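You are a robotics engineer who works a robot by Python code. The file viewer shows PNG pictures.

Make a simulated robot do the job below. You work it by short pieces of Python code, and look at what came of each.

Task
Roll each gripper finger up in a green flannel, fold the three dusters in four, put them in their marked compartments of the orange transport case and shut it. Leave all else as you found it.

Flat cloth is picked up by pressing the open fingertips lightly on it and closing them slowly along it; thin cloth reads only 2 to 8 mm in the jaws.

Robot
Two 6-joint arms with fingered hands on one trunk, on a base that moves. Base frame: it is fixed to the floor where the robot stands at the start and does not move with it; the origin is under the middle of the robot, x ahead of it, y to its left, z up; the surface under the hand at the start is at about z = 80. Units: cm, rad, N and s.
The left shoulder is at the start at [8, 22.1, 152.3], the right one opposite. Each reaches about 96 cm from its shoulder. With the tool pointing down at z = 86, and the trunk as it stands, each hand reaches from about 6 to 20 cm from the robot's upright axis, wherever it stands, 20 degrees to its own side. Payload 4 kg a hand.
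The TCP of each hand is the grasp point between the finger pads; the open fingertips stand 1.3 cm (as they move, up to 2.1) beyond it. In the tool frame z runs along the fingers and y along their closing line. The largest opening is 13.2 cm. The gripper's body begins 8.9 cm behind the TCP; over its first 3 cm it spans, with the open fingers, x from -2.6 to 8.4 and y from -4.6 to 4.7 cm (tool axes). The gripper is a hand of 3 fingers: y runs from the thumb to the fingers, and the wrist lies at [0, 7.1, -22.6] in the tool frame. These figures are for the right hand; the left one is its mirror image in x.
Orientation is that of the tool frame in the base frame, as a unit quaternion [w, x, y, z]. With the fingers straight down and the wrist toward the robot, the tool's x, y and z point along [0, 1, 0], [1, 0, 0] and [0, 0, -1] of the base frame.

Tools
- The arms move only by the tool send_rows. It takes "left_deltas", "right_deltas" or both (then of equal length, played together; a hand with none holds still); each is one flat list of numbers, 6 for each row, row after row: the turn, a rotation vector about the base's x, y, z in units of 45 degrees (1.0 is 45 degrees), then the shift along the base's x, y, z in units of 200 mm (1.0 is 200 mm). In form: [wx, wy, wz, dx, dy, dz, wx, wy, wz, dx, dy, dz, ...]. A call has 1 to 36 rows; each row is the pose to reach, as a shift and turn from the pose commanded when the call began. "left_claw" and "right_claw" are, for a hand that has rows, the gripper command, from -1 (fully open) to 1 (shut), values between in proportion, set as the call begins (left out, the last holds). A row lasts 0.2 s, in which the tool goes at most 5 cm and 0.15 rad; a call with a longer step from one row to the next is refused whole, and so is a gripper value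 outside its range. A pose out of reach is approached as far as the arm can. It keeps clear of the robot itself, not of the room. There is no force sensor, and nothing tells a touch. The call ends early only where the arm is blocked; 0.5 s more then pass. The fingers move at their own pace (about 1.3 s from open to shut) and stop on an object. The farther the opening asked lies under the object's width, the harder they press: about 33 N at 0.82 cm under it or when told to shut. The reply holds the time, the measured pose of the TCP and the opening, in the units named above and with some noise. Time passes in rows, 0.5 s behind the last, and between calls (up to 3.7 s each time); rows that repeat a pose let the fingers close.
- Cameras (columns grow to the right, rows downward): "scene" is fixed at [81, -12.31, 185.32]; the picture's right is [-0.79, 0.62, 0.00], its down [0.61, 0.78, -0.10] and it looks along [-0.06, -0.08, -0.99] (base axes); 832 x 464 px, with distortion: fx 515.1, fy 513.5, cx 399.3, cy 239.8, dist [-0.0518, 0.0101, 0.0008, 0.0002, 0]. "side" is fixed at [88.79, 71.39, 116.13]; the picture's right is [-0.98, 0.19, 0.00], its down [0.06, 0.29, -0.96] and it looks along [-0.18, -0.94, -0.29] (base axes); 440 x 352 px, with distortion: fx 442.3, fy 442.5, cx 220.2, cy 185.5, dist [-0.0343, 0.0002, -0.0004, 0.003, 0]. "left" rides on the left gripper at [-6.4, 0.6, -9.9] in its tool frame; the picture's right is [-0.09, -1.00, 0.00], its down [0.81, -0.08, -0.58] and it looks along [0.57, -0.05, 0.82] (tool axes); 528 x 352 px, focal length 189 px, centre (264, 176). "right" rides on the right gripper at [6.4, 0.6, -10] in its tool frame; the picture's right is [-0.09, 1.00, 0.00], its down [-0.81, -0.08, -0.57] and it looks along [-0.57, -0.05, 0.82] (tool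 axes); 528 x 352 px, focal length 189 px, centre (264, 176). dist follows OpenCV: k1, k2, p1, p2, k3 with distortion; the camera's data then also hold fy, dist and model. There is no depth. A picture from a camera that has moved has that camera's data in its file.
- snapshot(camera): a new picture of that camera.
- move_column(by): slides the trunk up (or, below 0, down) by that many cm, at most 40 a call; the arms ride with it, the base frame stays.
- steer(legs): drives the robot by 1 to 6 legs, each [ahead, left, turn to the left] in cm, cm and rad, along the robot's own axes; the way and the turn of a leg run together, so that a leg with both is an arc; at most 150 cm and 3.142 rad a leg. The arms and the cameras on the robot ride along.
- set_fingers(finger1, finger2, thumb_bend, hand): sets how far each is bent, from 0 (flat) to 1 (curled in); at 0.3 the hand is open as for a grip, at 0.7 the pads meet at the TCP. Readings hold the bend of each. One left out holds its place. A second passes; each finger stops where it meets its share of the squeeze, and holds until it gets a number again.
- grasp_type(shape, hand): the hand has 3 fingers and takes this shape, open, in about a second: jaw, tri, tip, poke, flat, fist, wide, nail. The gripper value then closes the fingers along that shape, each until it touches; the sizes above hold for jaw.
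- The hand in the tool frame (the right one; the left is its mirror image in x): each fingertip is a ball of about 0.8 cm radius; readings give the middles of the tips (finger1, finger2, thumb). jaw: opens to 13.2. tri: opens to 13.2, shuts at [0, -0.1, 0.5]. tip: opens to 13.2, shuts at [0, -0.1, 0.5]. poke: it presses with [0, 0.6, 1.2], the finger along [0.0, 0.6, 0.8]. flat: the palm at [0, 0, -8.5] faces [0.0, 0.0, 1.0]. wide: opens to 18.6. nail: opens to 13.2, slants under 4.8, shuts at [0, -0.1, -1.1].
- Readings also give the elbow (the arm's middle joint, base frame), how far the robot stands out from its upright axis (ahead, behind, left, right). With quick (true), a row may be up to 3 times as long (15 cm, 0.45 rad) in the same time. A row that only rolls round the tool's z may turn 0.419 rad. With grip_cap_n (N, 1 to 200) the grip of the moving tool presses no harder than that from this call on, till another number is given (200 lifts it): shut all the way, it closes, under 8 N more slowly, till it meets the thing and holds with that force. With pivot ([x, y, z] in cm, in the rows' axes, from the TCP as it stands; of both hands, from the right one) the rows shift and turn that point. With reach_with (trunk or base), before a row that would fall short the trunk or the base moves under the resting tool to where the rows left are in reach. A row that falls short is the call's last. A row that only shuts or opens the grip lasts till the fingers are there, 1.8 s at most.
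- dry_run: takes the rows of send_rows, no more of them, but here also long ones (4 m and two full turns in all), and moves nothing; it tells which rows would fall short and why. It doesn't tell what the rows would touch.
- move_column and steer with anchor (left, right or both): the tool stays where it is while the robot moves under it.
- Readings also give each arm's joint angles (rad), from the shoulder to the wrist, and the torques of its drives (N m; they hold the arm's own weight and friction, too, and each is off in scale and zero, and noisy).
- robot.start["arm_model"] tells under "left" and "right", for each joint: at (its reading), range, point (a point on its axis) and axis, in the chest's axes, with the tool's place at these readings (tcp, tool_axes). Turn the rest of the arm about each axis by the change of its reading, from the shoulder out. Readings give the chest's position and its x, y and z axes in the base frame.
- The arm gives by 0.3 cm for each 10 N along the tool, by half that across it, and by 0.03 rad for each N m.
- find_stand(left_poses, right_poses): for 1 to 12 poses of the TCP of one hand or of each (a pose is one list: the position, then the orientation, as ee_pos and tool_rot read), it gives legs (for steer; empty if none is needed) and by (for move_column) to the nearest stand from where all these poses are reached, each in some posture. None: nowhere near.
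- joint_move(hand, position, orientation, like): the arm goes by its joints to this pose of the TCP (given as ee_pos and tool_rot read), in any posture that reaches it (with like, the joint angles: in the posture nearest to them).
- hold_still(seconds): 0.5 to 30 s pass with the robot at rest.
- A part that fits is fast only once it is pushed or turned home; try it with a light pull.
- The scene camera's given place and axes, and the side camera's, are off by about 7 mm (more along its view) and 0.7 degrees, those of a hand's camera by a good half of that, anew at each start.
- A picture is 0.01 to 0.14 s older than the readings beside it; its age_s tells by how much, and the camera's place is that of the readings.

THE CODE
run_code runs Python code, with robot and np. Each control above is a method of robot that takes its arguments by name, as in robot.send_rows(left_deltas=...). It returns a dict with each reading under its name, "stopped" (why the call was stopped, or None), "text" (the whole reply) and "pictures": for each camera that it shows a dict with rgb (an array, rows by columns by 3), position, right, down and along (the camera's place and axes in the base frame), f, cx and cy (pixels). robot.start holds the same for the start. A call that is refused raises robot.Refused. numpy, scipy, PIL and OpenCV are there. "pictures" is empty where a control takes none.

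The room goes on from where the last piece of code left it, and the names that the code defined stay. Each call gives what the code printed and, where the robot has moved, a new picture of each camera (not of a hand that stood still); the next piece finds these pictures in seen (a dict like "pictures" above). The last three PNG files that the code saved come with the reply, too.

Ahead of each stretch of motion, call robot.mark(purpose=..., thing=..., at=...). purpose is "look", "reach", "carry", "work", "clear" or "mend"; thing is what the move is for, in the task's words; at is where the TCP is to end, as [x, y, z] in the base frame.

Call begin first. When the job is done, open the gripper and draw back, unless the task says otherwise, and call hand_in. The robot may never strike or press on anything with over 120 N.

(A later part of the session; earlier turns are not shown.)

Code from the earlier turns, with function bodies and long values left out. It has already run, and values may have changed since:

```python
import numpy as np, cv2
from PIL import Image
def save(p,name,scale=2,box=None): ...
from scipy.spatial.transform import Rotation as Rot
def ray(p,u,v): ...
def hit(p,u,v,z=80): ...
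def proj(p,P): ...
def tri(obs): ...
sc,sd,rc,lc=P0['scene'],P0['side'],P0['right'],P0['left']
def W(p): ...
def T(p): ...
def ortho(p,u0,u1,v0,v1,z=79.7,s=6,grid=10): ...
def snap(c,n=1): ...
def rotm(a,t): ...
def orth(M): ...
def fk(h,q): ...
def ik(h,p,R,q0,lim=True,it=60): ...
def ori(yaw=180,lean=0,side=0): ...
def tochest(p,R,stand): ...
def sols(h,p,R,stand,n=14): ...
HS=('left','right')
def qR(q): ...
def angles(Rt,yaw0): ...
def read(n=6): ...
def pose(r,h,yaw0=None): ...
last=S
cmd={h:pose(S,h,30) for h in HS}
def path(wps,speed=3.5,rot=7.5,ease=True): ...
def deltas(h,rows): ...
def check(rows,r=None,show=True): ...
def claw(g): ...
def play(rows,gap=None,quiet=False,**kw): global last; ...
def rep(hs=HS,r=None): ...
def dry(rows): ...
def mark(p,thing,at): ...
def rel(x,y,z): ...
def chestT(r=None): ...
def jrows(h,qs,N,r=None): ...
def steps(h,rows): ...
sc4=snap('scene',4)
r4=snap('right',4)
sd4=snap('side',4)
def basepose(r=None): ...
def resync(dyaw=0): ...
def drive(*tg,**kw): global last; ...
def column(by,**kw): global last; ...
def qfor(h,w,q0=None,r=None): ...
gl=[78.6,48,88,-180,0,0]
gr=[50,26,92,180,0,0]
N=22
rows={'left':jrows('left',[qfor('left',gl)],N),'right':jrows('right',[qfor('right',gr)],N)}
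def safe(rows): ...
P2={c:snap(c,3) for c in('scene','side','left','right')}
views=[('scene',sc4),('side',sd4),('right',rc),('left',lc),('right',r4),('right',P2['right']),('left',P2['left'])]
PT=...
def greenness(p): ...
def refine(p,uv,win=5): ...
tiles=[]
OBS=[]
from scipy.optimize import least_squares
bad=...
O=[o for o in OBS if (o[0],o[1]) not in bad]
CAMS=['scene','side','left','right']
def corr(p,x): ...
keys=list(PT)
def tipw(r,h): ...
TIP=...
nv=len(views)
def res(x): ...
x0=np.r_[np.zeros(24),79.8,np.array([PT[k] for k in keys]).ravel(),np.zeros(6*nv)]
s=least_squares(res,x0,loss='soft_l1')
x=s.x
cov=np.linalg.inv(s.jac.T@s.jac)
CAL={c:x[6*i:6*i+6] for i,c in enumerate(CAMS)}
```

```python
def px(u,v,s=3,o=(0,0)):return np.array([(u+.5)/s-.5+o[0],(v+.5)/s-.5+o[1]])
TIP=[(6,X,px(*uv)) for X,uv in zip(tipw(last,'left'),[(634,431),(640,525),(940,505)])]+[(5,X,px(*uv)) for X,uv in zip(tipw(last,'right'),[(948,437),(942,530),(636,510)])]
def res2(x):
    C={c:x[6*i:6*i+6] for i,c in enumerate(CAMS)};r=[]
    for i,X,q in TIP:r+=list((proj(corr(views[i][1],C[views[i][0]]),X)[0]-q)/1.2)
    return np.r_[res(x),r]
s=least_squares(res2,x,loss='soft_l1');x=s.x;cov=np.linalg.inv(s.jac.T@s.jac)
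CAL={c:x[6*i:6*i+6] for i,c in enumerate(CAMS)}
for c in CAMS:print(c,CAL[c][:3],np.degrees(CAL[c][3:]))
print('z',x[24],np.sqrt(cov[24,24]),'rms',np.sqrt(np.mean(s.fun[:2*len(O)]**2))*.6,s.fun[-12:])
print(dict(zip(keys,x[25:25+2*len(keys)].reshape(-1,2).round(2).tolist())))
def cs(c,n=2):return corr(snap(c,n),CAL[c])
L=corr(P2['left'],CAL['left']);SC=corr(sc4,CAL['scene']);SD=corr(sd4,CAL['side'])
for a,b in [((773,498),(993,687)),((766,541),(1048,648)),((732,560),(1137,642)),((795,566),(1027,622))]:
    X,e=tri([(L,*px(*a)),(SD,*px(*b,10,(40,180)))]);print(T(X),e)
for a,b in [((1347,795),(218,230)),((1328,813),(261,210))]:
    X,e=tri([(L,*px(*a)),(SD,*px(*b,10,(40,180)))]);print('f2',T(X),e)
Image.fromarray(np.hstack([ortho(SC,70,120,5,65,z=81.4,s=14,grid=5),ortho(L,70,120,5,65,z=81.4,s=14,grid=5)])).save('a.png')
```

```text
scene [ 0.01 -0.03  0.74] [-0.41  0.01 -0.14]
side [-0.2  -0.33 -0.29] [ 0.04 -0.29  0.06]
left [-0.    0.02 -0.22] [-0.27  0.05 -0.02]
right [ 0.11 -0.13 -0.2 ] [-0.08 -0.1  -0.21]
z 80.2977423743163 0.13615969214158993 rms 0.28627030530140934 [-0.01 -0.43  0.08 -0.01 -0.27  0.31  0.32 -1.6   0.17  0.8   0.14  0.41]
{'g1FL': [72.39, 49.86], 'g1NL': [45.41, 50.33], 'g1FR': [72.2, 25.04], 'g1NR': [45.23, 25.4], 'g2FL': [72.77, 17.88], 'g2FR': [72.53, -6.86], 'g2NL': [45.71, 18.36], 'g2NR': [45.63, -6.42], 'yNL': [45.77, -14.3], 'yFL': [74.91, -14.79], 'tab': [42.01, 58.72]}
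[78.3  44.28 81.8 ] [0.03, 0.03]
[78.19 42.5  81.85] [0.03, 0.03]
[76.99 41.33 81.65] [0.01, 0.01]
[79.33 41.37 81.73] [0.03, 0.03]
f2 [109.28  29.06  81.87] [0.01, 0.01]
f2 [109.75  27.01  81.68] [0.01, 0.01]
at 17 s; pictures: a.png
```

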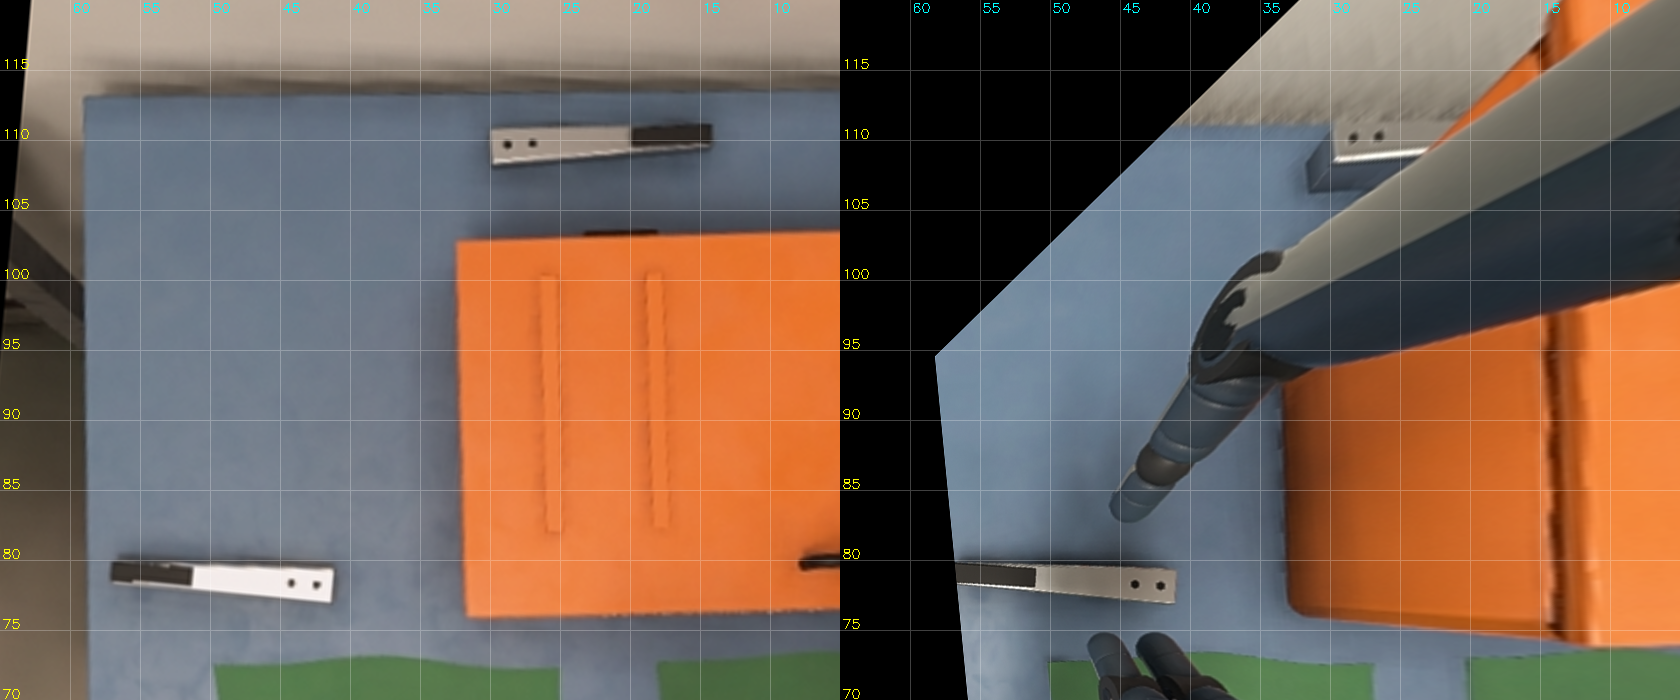

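```python
def go(gap=None,speed=3.5,rot=7.5,hold=0,kw={},test=True,quiet=False,**w):
    rows=path(w,speed,rot)
    if hold:rows={h:np.vstack([r]+[r[-1:]]*hold) for h,r in rows.items()}
    if test:
        rs=check(rows,show=False)
        if not safe(rows):check(rows);raise RuntimeError('not reachable')
    return play(rows,gap,quiet=quiet,**kw)
def grip(gap,hs,n=1,**kw):
    return play({h:np.array([cmd[h]]*n) for h in hs},gap,**kw)
mark('reach','first gripper finger',[78.7,48.7,81.6])
go(left=[[78.75,48.7,84,-181,0,0],[78.75,48.7,81.65,-181,0,0]],speed=[2,1.2])
print(last['left_joint torques'])
grip(0,['left'],grip_cap_n=20);print(last['left_fingertips'],last['left_joint torques'])
```

```text
left at [  78.71   48.67   81.46 -180.73   -0.21    0.14] err [-0.04 -0.03 -0.19  0.27 -0.21  0.14] gap 4.83 q [ -11.   32.    0.   57.   -9.  -50. -166.]
[0.08, 13.56, 0.29, 11.71, -0.05, 0.82, 0.27]
left at [  78.79   48.71   81.45 -180.73   -0.21    0.14] err [ 0.04  0.01 -0.2   0.27 -0.21  0.14] gap 1.63 q [ -11.   32.    0.   57.   -9.  -50. -166.]
[[-1.25, 1.64, 0.45], [1.22, 1.71, 0.48], [0.04, -1.58, 0.35]] [1.05, 13.17, 0.68, 12.34, 0.13, 0.94, 0.23]
at 21 s; pictures: scene, left, side
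```

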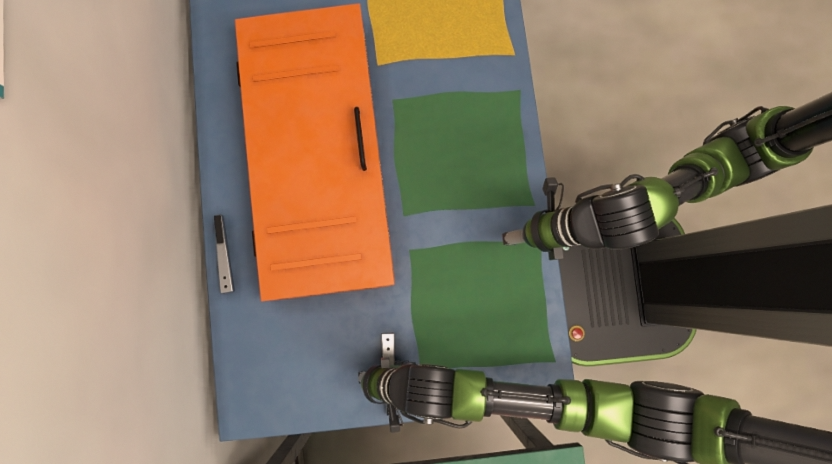

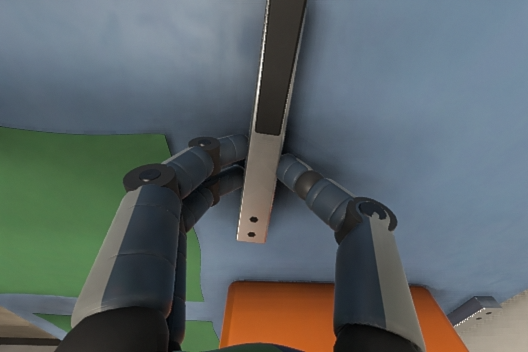

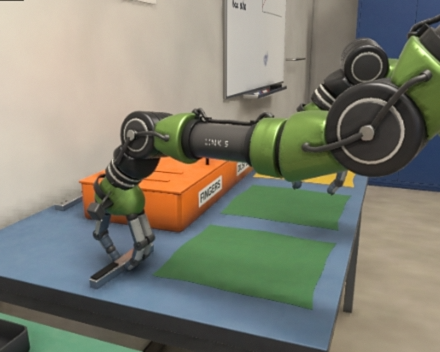

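```python
L=corr(seen['left'],CAL['left'])
a=T(hit(L,251.3,234.5,81.75));b=T(hit(L,286,2,81.95));ang=np.degrees(np.arctan2(-(b-a)[0],(b-a)[1]));print(a,b,ang)
yl=-181-ang+0.4
mark('carry','first gripper finger onto the left flannel',[56,37.2,82])
go(left=[[77.5,48.2,85.5,-181,0,0],[66,42,87.5,-180,0,0],[56.6,37.4,85,yl,0,0],[56,37.2,82.05,yl,0,0]],
   right=[[50,24,92,176,0,0],[50,19,93,168,0,0],[50,18,93,166,0,0],[50,18,93,166,0,0]],speed=[2,3.5,3,1.2])
```

```text
[78.16 42.13 81.75] [78.9  56.44 81.95] -2.9638529702036105
left at [  55.99   37.09   82.07 -177.7    -0.      0.  ] err [-0.01 -0.11  0.02 -0.06 -0.    0.  ] gap 1.63 q [ -35.    4.    0.   98.  -24.  -70. -141.]
right at [ 49.99  17.98  92.8  166.09  -0.19  -0.13] err [-0.01 -0.02 -0.2   0.09 -0.19 -0.13] gap 4.92 q [  -8.  -10.    0.  132.  -14.  -84. -162.]
at 24 s; pictures: scene, right, left, side
```

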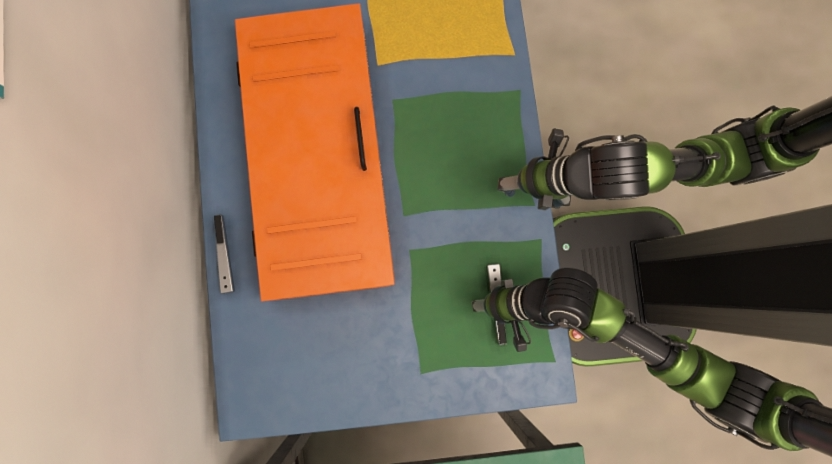

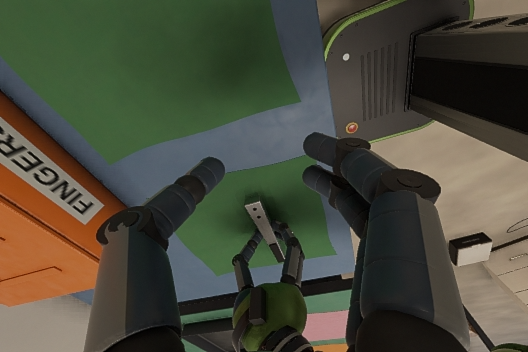

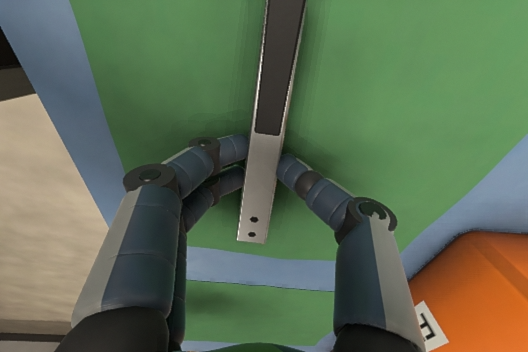

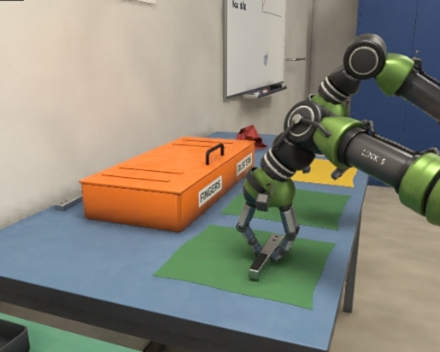

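```python
def mv(h,**k):
    w=cmd[h].copy()
    for n,i in zip(('du','dv','dz','dyaw','dlean','dside'),range(6)):w[i]+=k.get(n,0)
    for n,i in zip(('u','v','z','yaw','lean','side'),range(6)):
        if n in k:w[i]=k[n]
    return w
go(left=[mv('left',z=81.85)],test=False)
mark('clear','first gripper finger',[55,39,86])
grip(3.4,['left'])
mark('reach','near edge of the left flannel',[49,45.8,83.5])
go(left=[[56,37.6,85.2,-178,0,0],[52,43,86,-180,0,0],[49,45.8,83.3,-180,0,0]],right=[[50,20,91,170,0,0],[49.5,26,87,178,0,0],[48.8,29.8,83.3,180,0,0]],gap={'right':3.4},speed=[2.5,3,2.5])
def look(u0=38,u1=80,v0=18,v1=58,z=80.3,s=14,cams=('scene','left','right'),name='a.png',grid=5):
    global PP
    PP={c:cs(c) for c in cams}
    Image.fromarray(np.hstack([ortho(PP[c],u0,u1,v0,v1,z,s,grid) for c in cams])).save(name)
look();print(last['left_fingertips'],last['right_fingertips'],last['left_joint torques'],last['right_joint torques'])
```

```text
left at [  55.94   37.25   81.84 -177.7     0.05   -0.1 ] err [-0.06  0.05 -0.01 -0.06  0.05 -0.1 ] gap 1.63 q [ -34.    4.    0.   98.  -25.  -70. -141.]
left at [  55.86   37.14   81.98 -177.7    -0.      0.  ] err [-0.14 -0.06  0.13 -0.06 -0.    0.  ] gap 3.39 q [ -35.    4.    0.   98.  -25.  -70. -141.]
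left at [  48.88   45.95   83.3  -179.8    -0.      0.  ] err [-0.12  0.15  0.    0.2  -0.    0.  ] gap 3.39 q [ -28.  -12.    0.  117.  -19.  -69. -150.]
right at [ 48.67  29.91  83.16 179.94  -0.1   -0.06] err [-0.13  0.11 -0.14 -0.06 -0.1  -0.06] gap 3.49 q [ -28.  -12.    0.  117.  -19.  -69. -151.]
[[-1.19, 2.58, 0.54], [1.16, 2.5, 0.63], [0.01, -2.55, 0.38]] [[1.22, 2.51, 0.51], [-1.17, 2.51, 0.53], [-0.04, -2.55, 0.43]] [1.17, 2.48, 0.2, 12.05, 0.0, 0.8, 0.25] [-1.1, 5.62, -0.43, 5.02, -0.23, 0.36, 0.1]
at 29 s; pictures: scene, right, left, side, a.png
```

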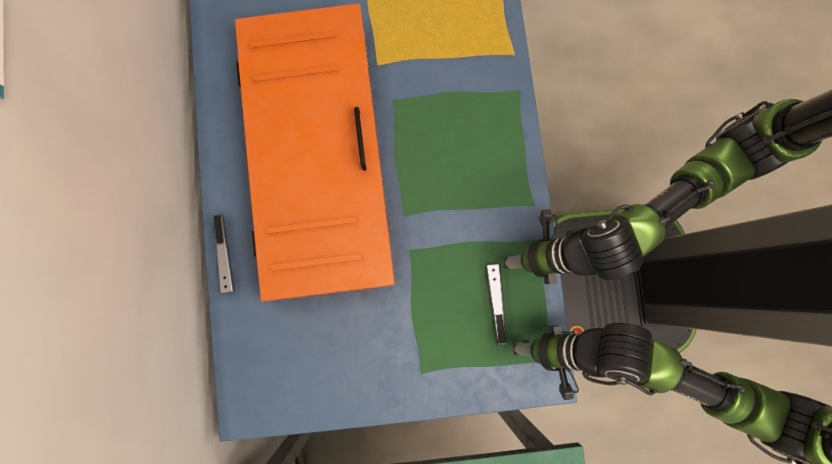

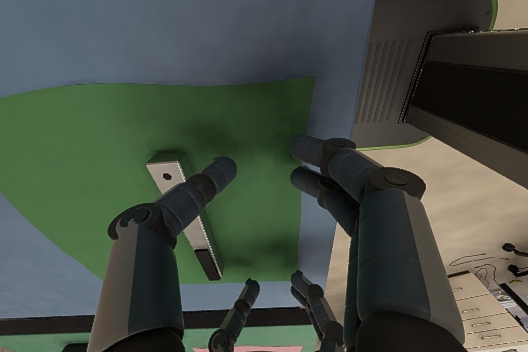

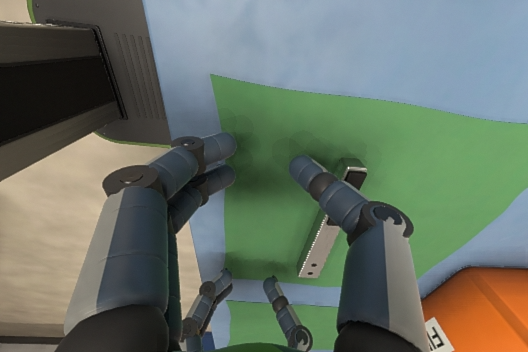

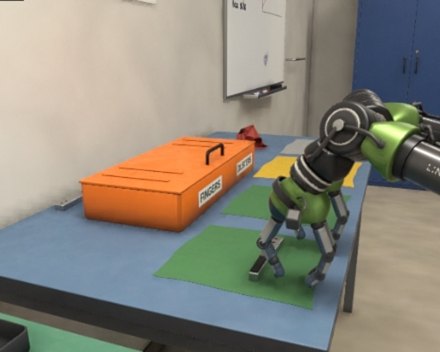

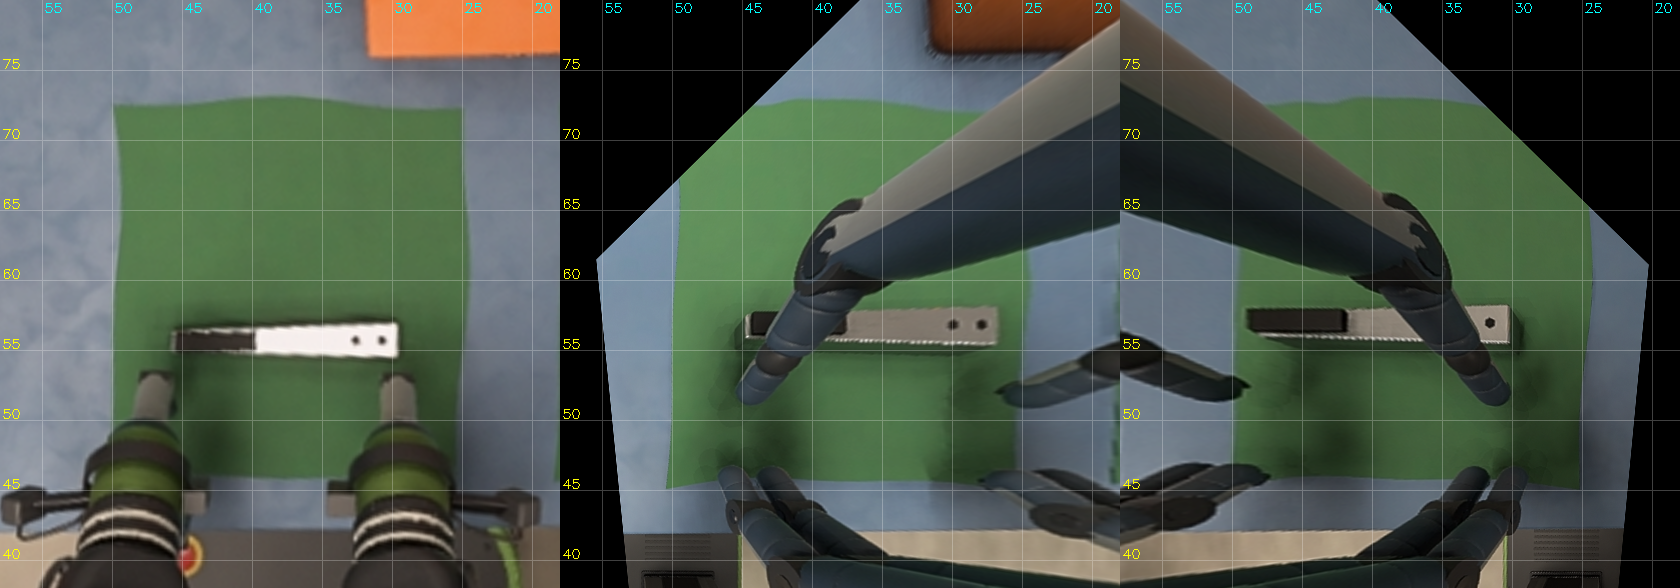

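```python
def tq():print('tq',np.array(last['left_joint torques']),np.array(last['right_joint torques']));print('tips',np.array(last['left_fingertips']).ravel(),np.array(last['right_fingertips']).ravel())
mark('reach','near edge of the left flannel',[49,45.8,81.4])
go(left=[mv('left',z=81.3)],right=[mv('right',z=81.35)],speed=0.7,test=False);tq()
```

```text
left at [  48.9    45.92   81.46 -180.06   -0.2    -0.11] err [-0.1   0.12  0.16 -0.06 -0.2  -0.11] gap 3.41 q [ -28.  -12.    0.  114.  -19.  -67. -150.]
right at [ 48.83  29.89  81.49 180.04  -0.06   0.1 ] err [ 0.03  0.09  0.14  0.04 -0.06  0.1 ] gap 3.5 q [ -28.  -12.    0.  114.  -19.  -66. -150.]
tq [ 0.37  2.53 -0.2   9.41  0.1   0.53  0.3 ] [-0.94  4.24 -0.38  3.22 -0.02  0.25  0.17]
tips [-1.19  2.58  0.54  1.21  2.54  0.48  0.01 -2.55  0.38] [ 1.22  2.51  0.51 -1.17  2.51  0.53 -0.04 -2.55  0.43]
at 30 s; pictures: scene, right, left, side
```

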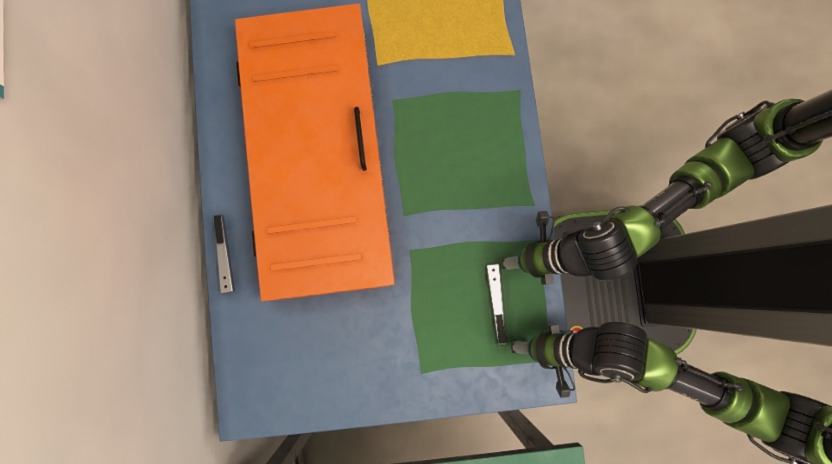

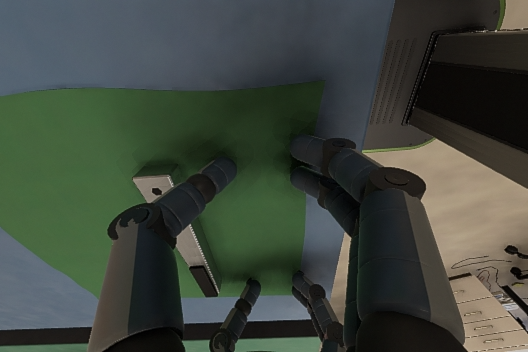

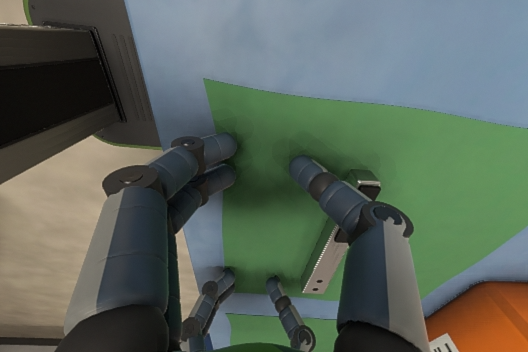

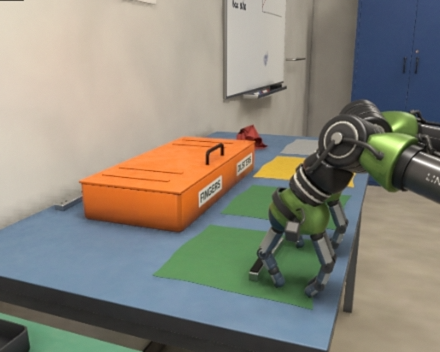

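```python
def pinch(hs,g0,shift,n=4,cap=15,dz=0):
    # shift: total TCP shift (du,dv) per hand while closing from g0
    c0={h:cmd[h].copy() for h in hs}
    for i in range(1,n+1):
        rows={}
        for h in hs:
            w=c0[h].copy();s=shift[h] if isinstance(shift,dict) else shift;w[:2]+=np.array(s)*i/n;w[2]+=dz*i/n;rows[h]=np.array([w])
        play(rows,g0*(1-i/n),quiet=True,grip_cap_n=cap)
        print(last['t'],[(last[h+'_finger_gap'],round(pose(last,h)[2],2)) for h in hs])
    rep(hs)
mark('work','pinch the near edge of the left flannel',[50.5,45.8,81.4])
pinch(HS,3.4,(1.5,0));tq()
def hands(s=2.5,box=(100,40,430,330),name='b.png'):
    Image.fromarray(np.hstack([np.array(Image.fromarray(snap(h,2)['rgb']).crop(box).resize((int((box[2]-box[0])*s),int((box[3]-box[1])*s)),Image.LANCZOS)) for h in HS])).save(name)
hands()
```

```text
31.0 [(2.02, np.float64(81.31)), (2.11, np.float64(81.19))]
31.9 [(1.11, np.float64(81.46)), (1.29, np.float64(81.12))]
32.9 [(0.58, np.float64(81.35)), (0.8, np.float64(81.31))]
33.9 [(0.33, np.float64(81.27)), (0.0, np.float64(81.51))]
left at [  50.31   45.73   81.27 -180.06   -0.05   -0.16] err [-0.19 -0.07 -0.03 -0.06 -0.05 -0.16] gap 0.33 q [ -27.  -10.    0.  112.  -19.  -66. -151.]
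right at [ 50.44  29.96  81.51 180.04  -0.     0.  ] err [ 0.14  0.16  0.16  0.04 -0.    0.  ] gap 0.0 q [ -27.  -10.    0.  112.  -18.  -66. -152.]
tq [ 1.15  3.63  0.06 11.99  0.02  0.79  0.18] [-0.9   4.13 -0.42  2.51 -0.11 -0.13  0.06]
tips [-1.2   0.3   0.28  1.18  0.4   0.27  0.02 -0.28 -0.03] [ 1.16  0.44  0.61 -1.23  0.37  0.62  0.   -0.58  0.42]
at 34 s; pictures: scene, right, left, side, b.png
```

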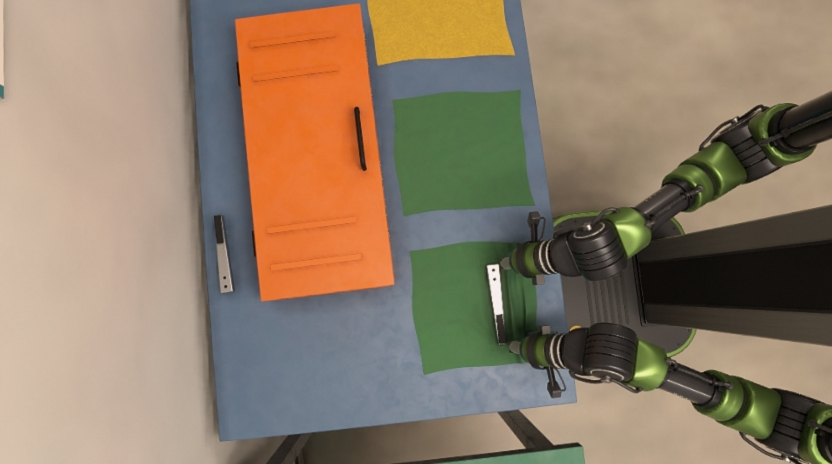

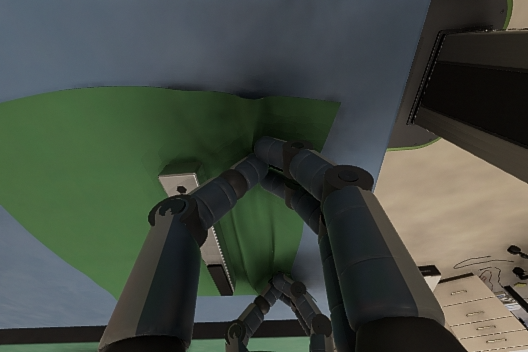

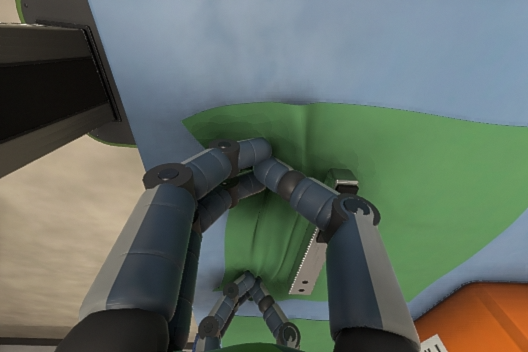

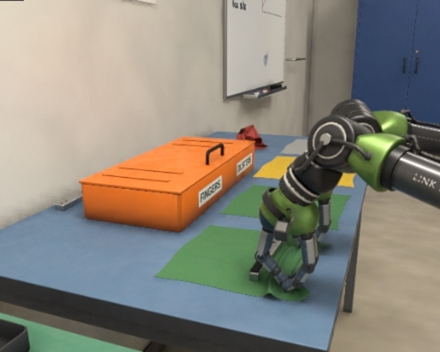

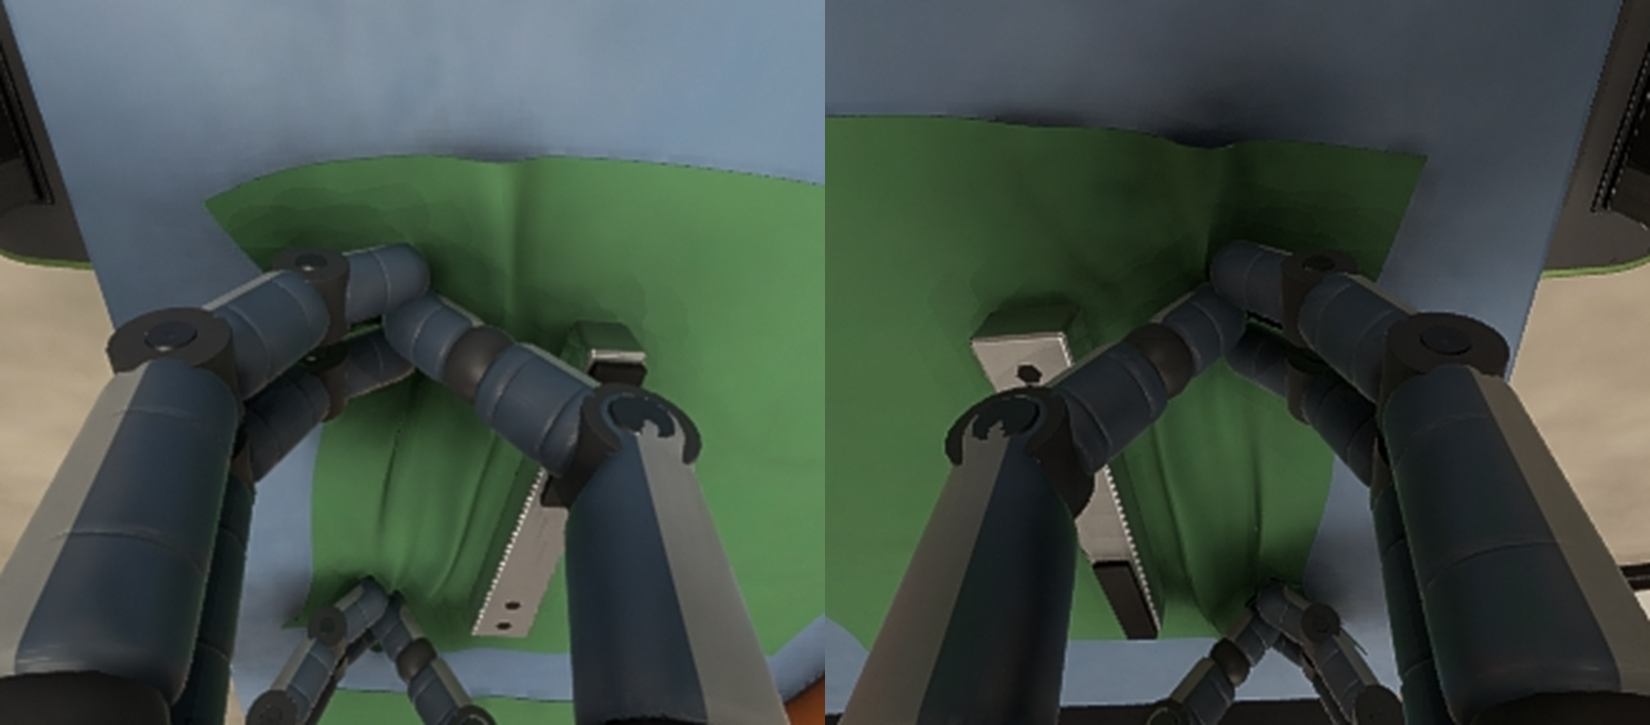

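```python
save(snap('side',3),'c.png',9,(220,220,350,320))
mark('work','lift the near edge of the left flannel over the finger',[51.5,45.8,84])
go(left=[mv('left',du=0.8,z=83.8)],right=[mv('right',du=0.8,z=83.8)],speed=0.8,test=False);tq()
hands();save(snap('side',3),'a.png',9,(220,220,350,320))
```

```text
left at [  51.27   45.83   83.78 -180.06   -0.05   -0.16] err [-0.03  0.03 -0.02 -0.06 -0.05 -0.16] gap 0.0 q [ -26.   -9.    0.  114.  -18.  -70. -153.]
right at [ 51.2   29.85  83.84 179.94  -0.1   -0.06] err [ 0.1   0.05  0.04 -0.06 -0.1  -0.06] gap 0.0 q [ -26.   -9.    0.  115.  -17.  -70. -154.]
tq [ 0.79  4.19  0.52 12.74 -0.05  0.65  0.2 ] [-1.14  7.39 -0.42  4.98 -0.27  0.32  0.09]
tips [-1.22  0.42  0.55  1.19  0.4   0.51  0.   -0.46  0.37] [ 1.22  0.28  0.46 -1.17  0.32  0.49 -0.03 -0.26  0.27]
at 37 s; pictures: scene, right, left, side, c.png, b.png, a.png
```

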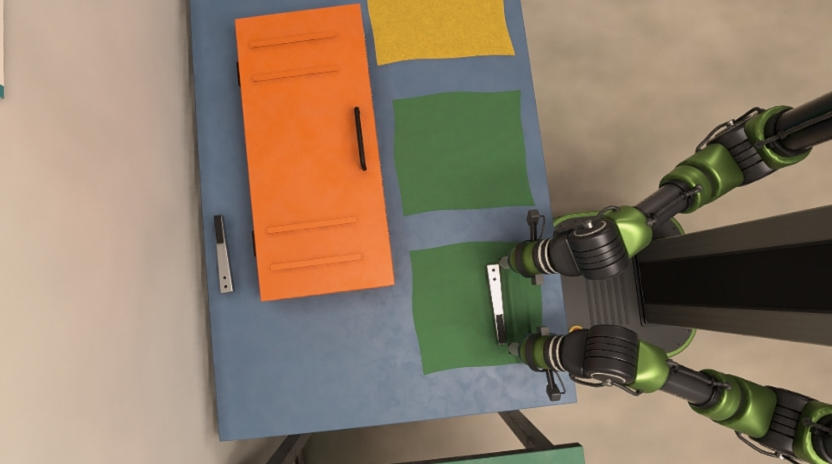

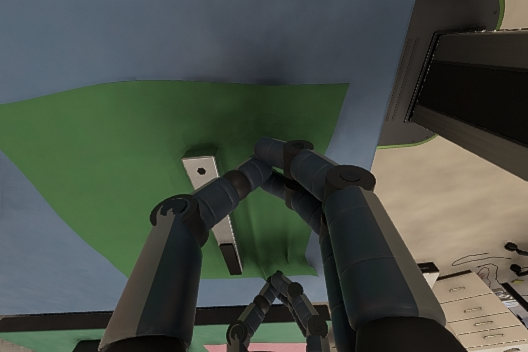

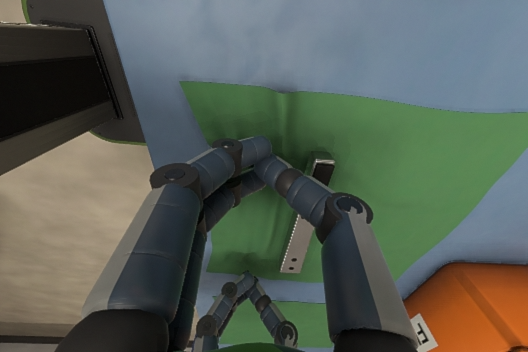

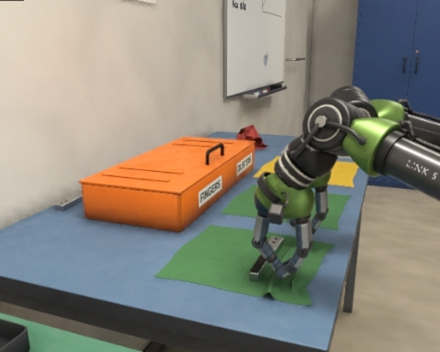

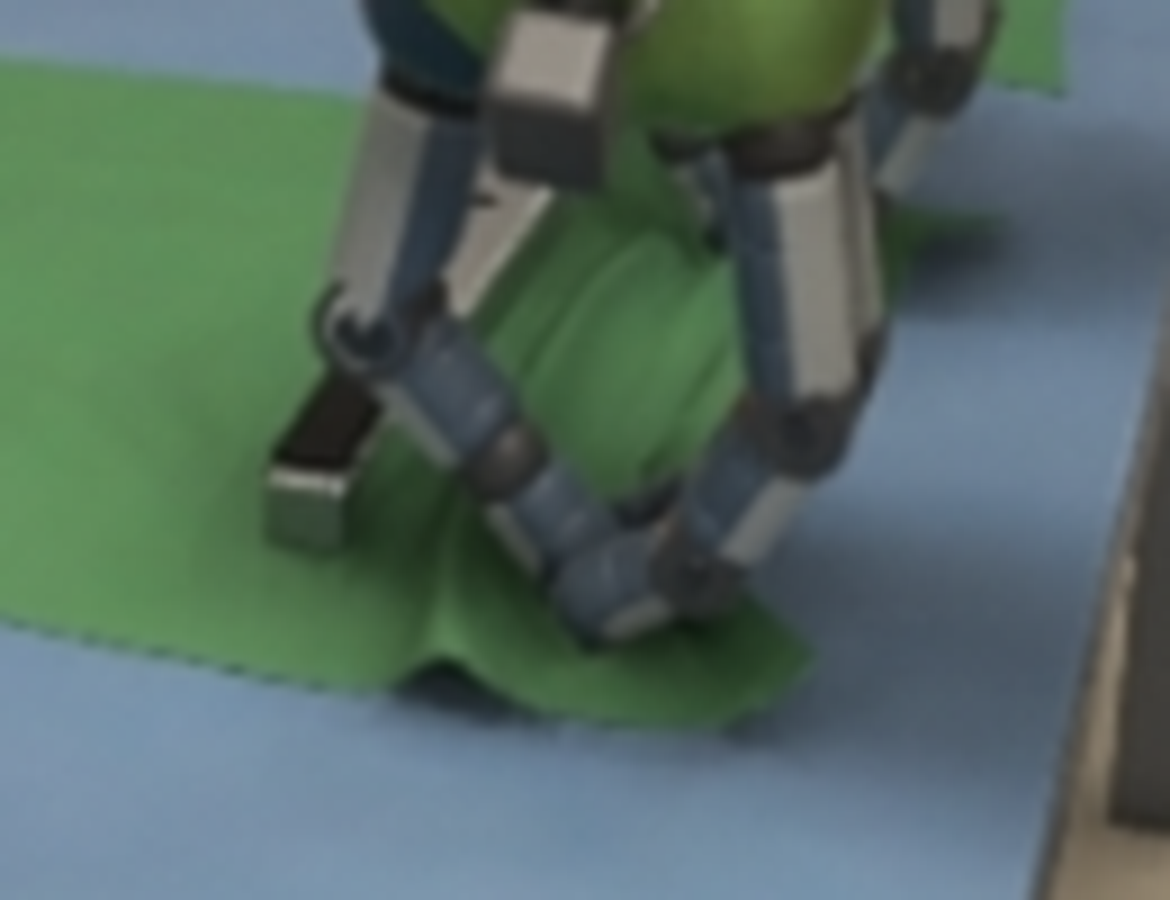

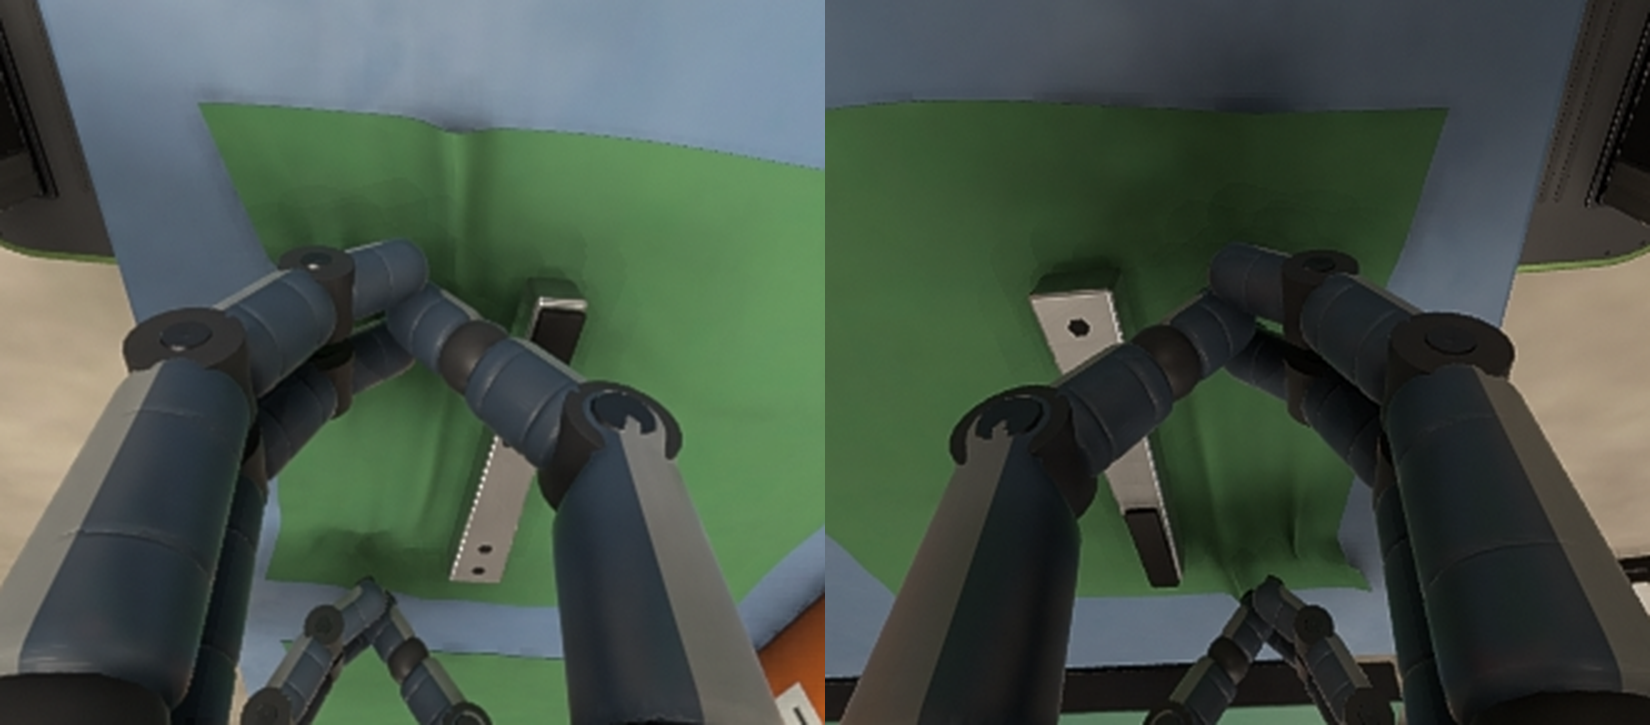

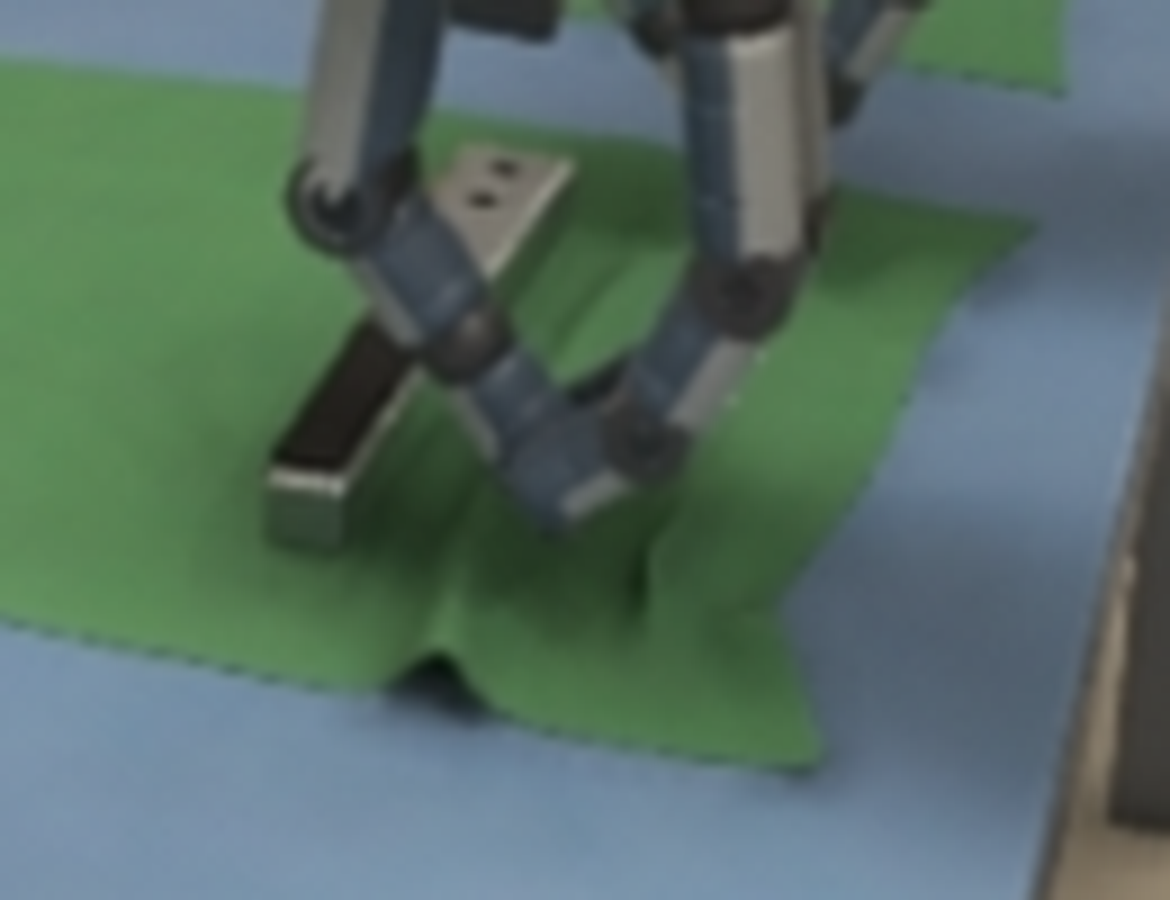

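```python
mark('mend','near edge of the left flannel',[50.3,47.6,83])
go(left=[[50.4,47.5,83.3,-180,-2,0]],right=[[49.8,28.2,83.3,180,-2,0]],gap=5.2,speed=0.8,test=False);tq()
look(38,66,20,56,s=16)
```

```text
left at [  50.28   47.51   83.24 -180.06   -2.15   -0.14] err [-0.12  0.01 -0.06 -0.06 -0.15 -0.14] gap 5.06 q [ -24.  -10.    0.  115.  -15.  -70. -156.]
right at [ 49.87  28.13  83.38 179.94  -2.     0.07] err [ 0.07 -0.07  0.08 -0.06 -0.    0.07] gap 5.14 q [ -24.  -10.    0.  116.  -15.  -70. -156.]
tq [ 1.    2.85 -0.1  12.3   0.02  0.52  0.27] [-0.73  5.79 -0.33  5.11 -0.12  0.44  0.06]
tips [-1.2   3.23  0.53  1.19  3.28  0.62 -0.01 -3.53  0.41] [ 1.22  3.35  0.63 -1.15  3.4   0.6   0.06 -3.51  0.43]
at 39 s; pictures: scene, right, left, side, a.png
```

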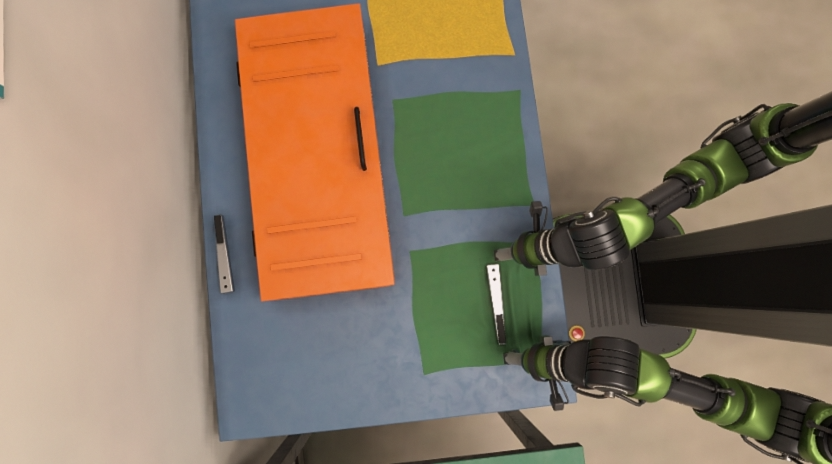

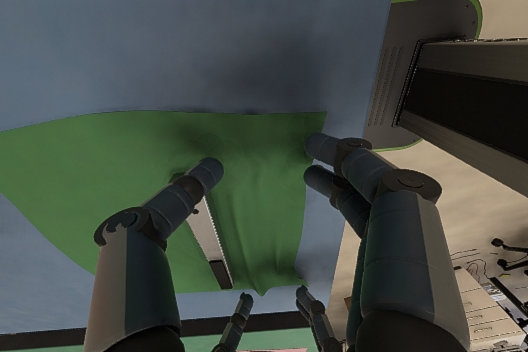

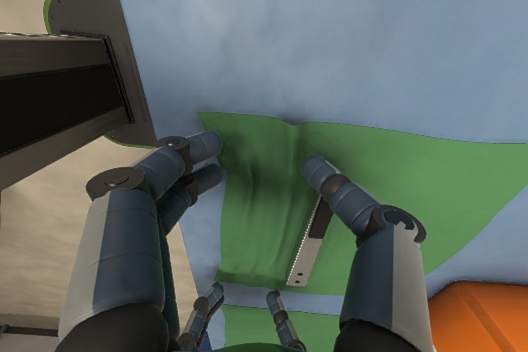

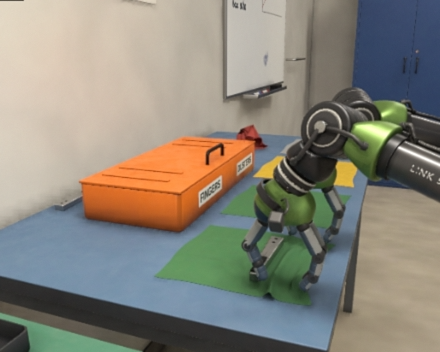

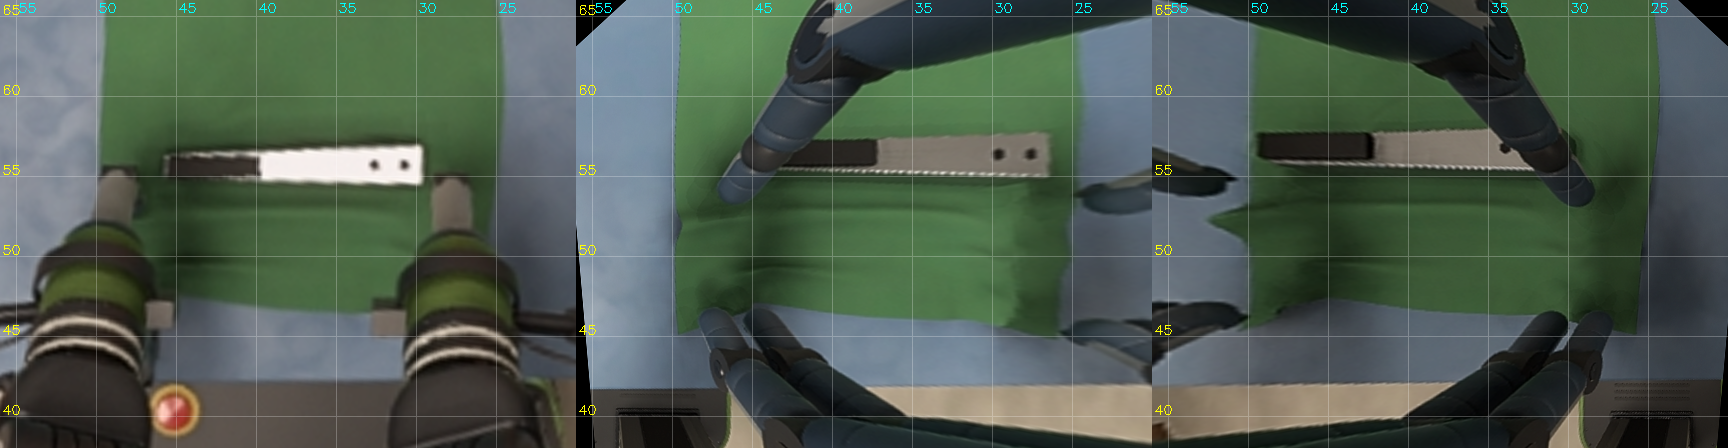

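```python
mark('mend','pinch the near edge of the left flannel',[50.8,47.5,81.1])
go(left=[mv('left',du=0.45,z=81.05)],right=[mv('right',du=0.2,z=81.05)],speed=0.8,test=False);tq()
def sidecrop(box=(230,235,340,315),s=5):return np.array(Image.fromarray(snap('side',1)['rgb']).crop(box).resize(((box[2]-box[0])*s,(box[3]-box[1])*s),Image.LANCZOS))
fr=[sidecrop()]
for g in(3.9,2.6,1.4):
    grip(g,HS,grip_cap_n=30);tq();fr.append(sidecrop())
Image.fromarray(np.vstack([np.hstack(fr[:2]),np.hstack(fr[2:])])).save('a.png');hands()
```

```text
left at [  50.77   47.69   81.58 -179.96   -1.32   -0.21] err [-0.08  0.19  0.53  0.04  0.68 -0.21] gap 4.99 q [ -23.  -10.    0.  112.  -16.  -67. -155.]
right at [ 50.18  28.31  81.49 179.79  -1.34   0.05] err [ 0.18  0.11  0.44 -0.21  0.66  0.05] gap 5.13 q [ -24.  -11.    0.  113.  -16.  -67. -155.]
tq [0.42 0.61 0.47 6.71 0.32 0.14 0.34] [-1.68  2.43 -0.37  1.35  0.4  -0.19  0.24]
tips [-1.1   3.34  0.63  1.16  3.39  0.62  0.05 -3.45  0.35] [ 1.22  3.35  0.63 -1.15  3.4   0.6   0.02 -3.37  0.43]
left at [  50.7    47.56   81.01 -180.16   -2.05   -0.08] err [-0.15  0.06 -0.04 -0.16 -0.05 -0.08] gap 2.4 q [ -23.  -10.    0.  111.  -16.  -67. -155.]
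right at [ 50.17  28.27  81.02 179.94  -1.8    0.18] err [ 0.17  0.07 -0.03 -0.06  0.2   0.18] gap 2.41 q [ -24.  -11.    0.  112.  -16.  -67. -155.]
tq [ 0.94  3.77 -0.41 11.29  0.17  0.65  0.18] [-0.74  6.69 -0.44  4.69 -0.14  0.29  0.05]
tips [-1.17  1.19  0.13  1.26  1.16  0.08 -0.02 -0.69 -0.35] [ 1.12  1.07  0.06 -1.17  1.11  0.07 -0.01 -0.73 -0.29]
left at [  50.67   47.6    81.47 -180.16   -1.38   -0.11] err [-0.18  0.1   0.42 -0.16  0.62 -0.11] gap 2.78 q [ -23.  -10.    0.  112.  -16.  -67. -155.]
right at [ 50.07  28.24  81.42 179.79  -1.75   0.08] err [ 0.07  0.04  0.37 -0.21  0.25  0.08] gap 2.63 q [ -24.  -11.    0.  112.  -16.  -67. -155.]
tq [0.84 0.66 0.47 5.6  0.17 0.29 0.35] [-0.91  3.74 -0.39  2.56  0.   -0.2   0.16]
tips [-1.25  2.01  0.51  1.18  2.38  0.65  0.   -2.17  0.34] [ 1.11  1.88  0.44 -1.23  1.91  0.4   0.04 -1.91  0.36]
left at [  50.81   47.55   81.17 -180.06   -1.99   -0.18] err [-0.04  0.05  0.12 -0.06  0.01 -0.18] gap 0.92 q [ -23.  -10.    0.  111.  -16.  -67. -155.]
right at [ 50.1   28.3   81.21 179.84  -1.95  -0.03] err [ 0.1   0.1   0.16 -0.16  0.05 -0.03] gap 0.79 q [ -24.  -10.    0.  112.  -16.  -67. -155.]
tq [0.38 2.59 0.21 9.7  0.09 0.27 0.22] [-1.09  4.54 -0.41  3.08  0.03 -0.06  0.07]
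tips [-1.11  0.56  0.3   1.18  0.68  0.26 -0.02 -0.61  0.04] [ 1.2   0.84  0.4  -1.21  0.88  0.32  0.01 -0.81  0.16]
at 44 s; pictures: scene, right, left, side, a.png, b.png
```

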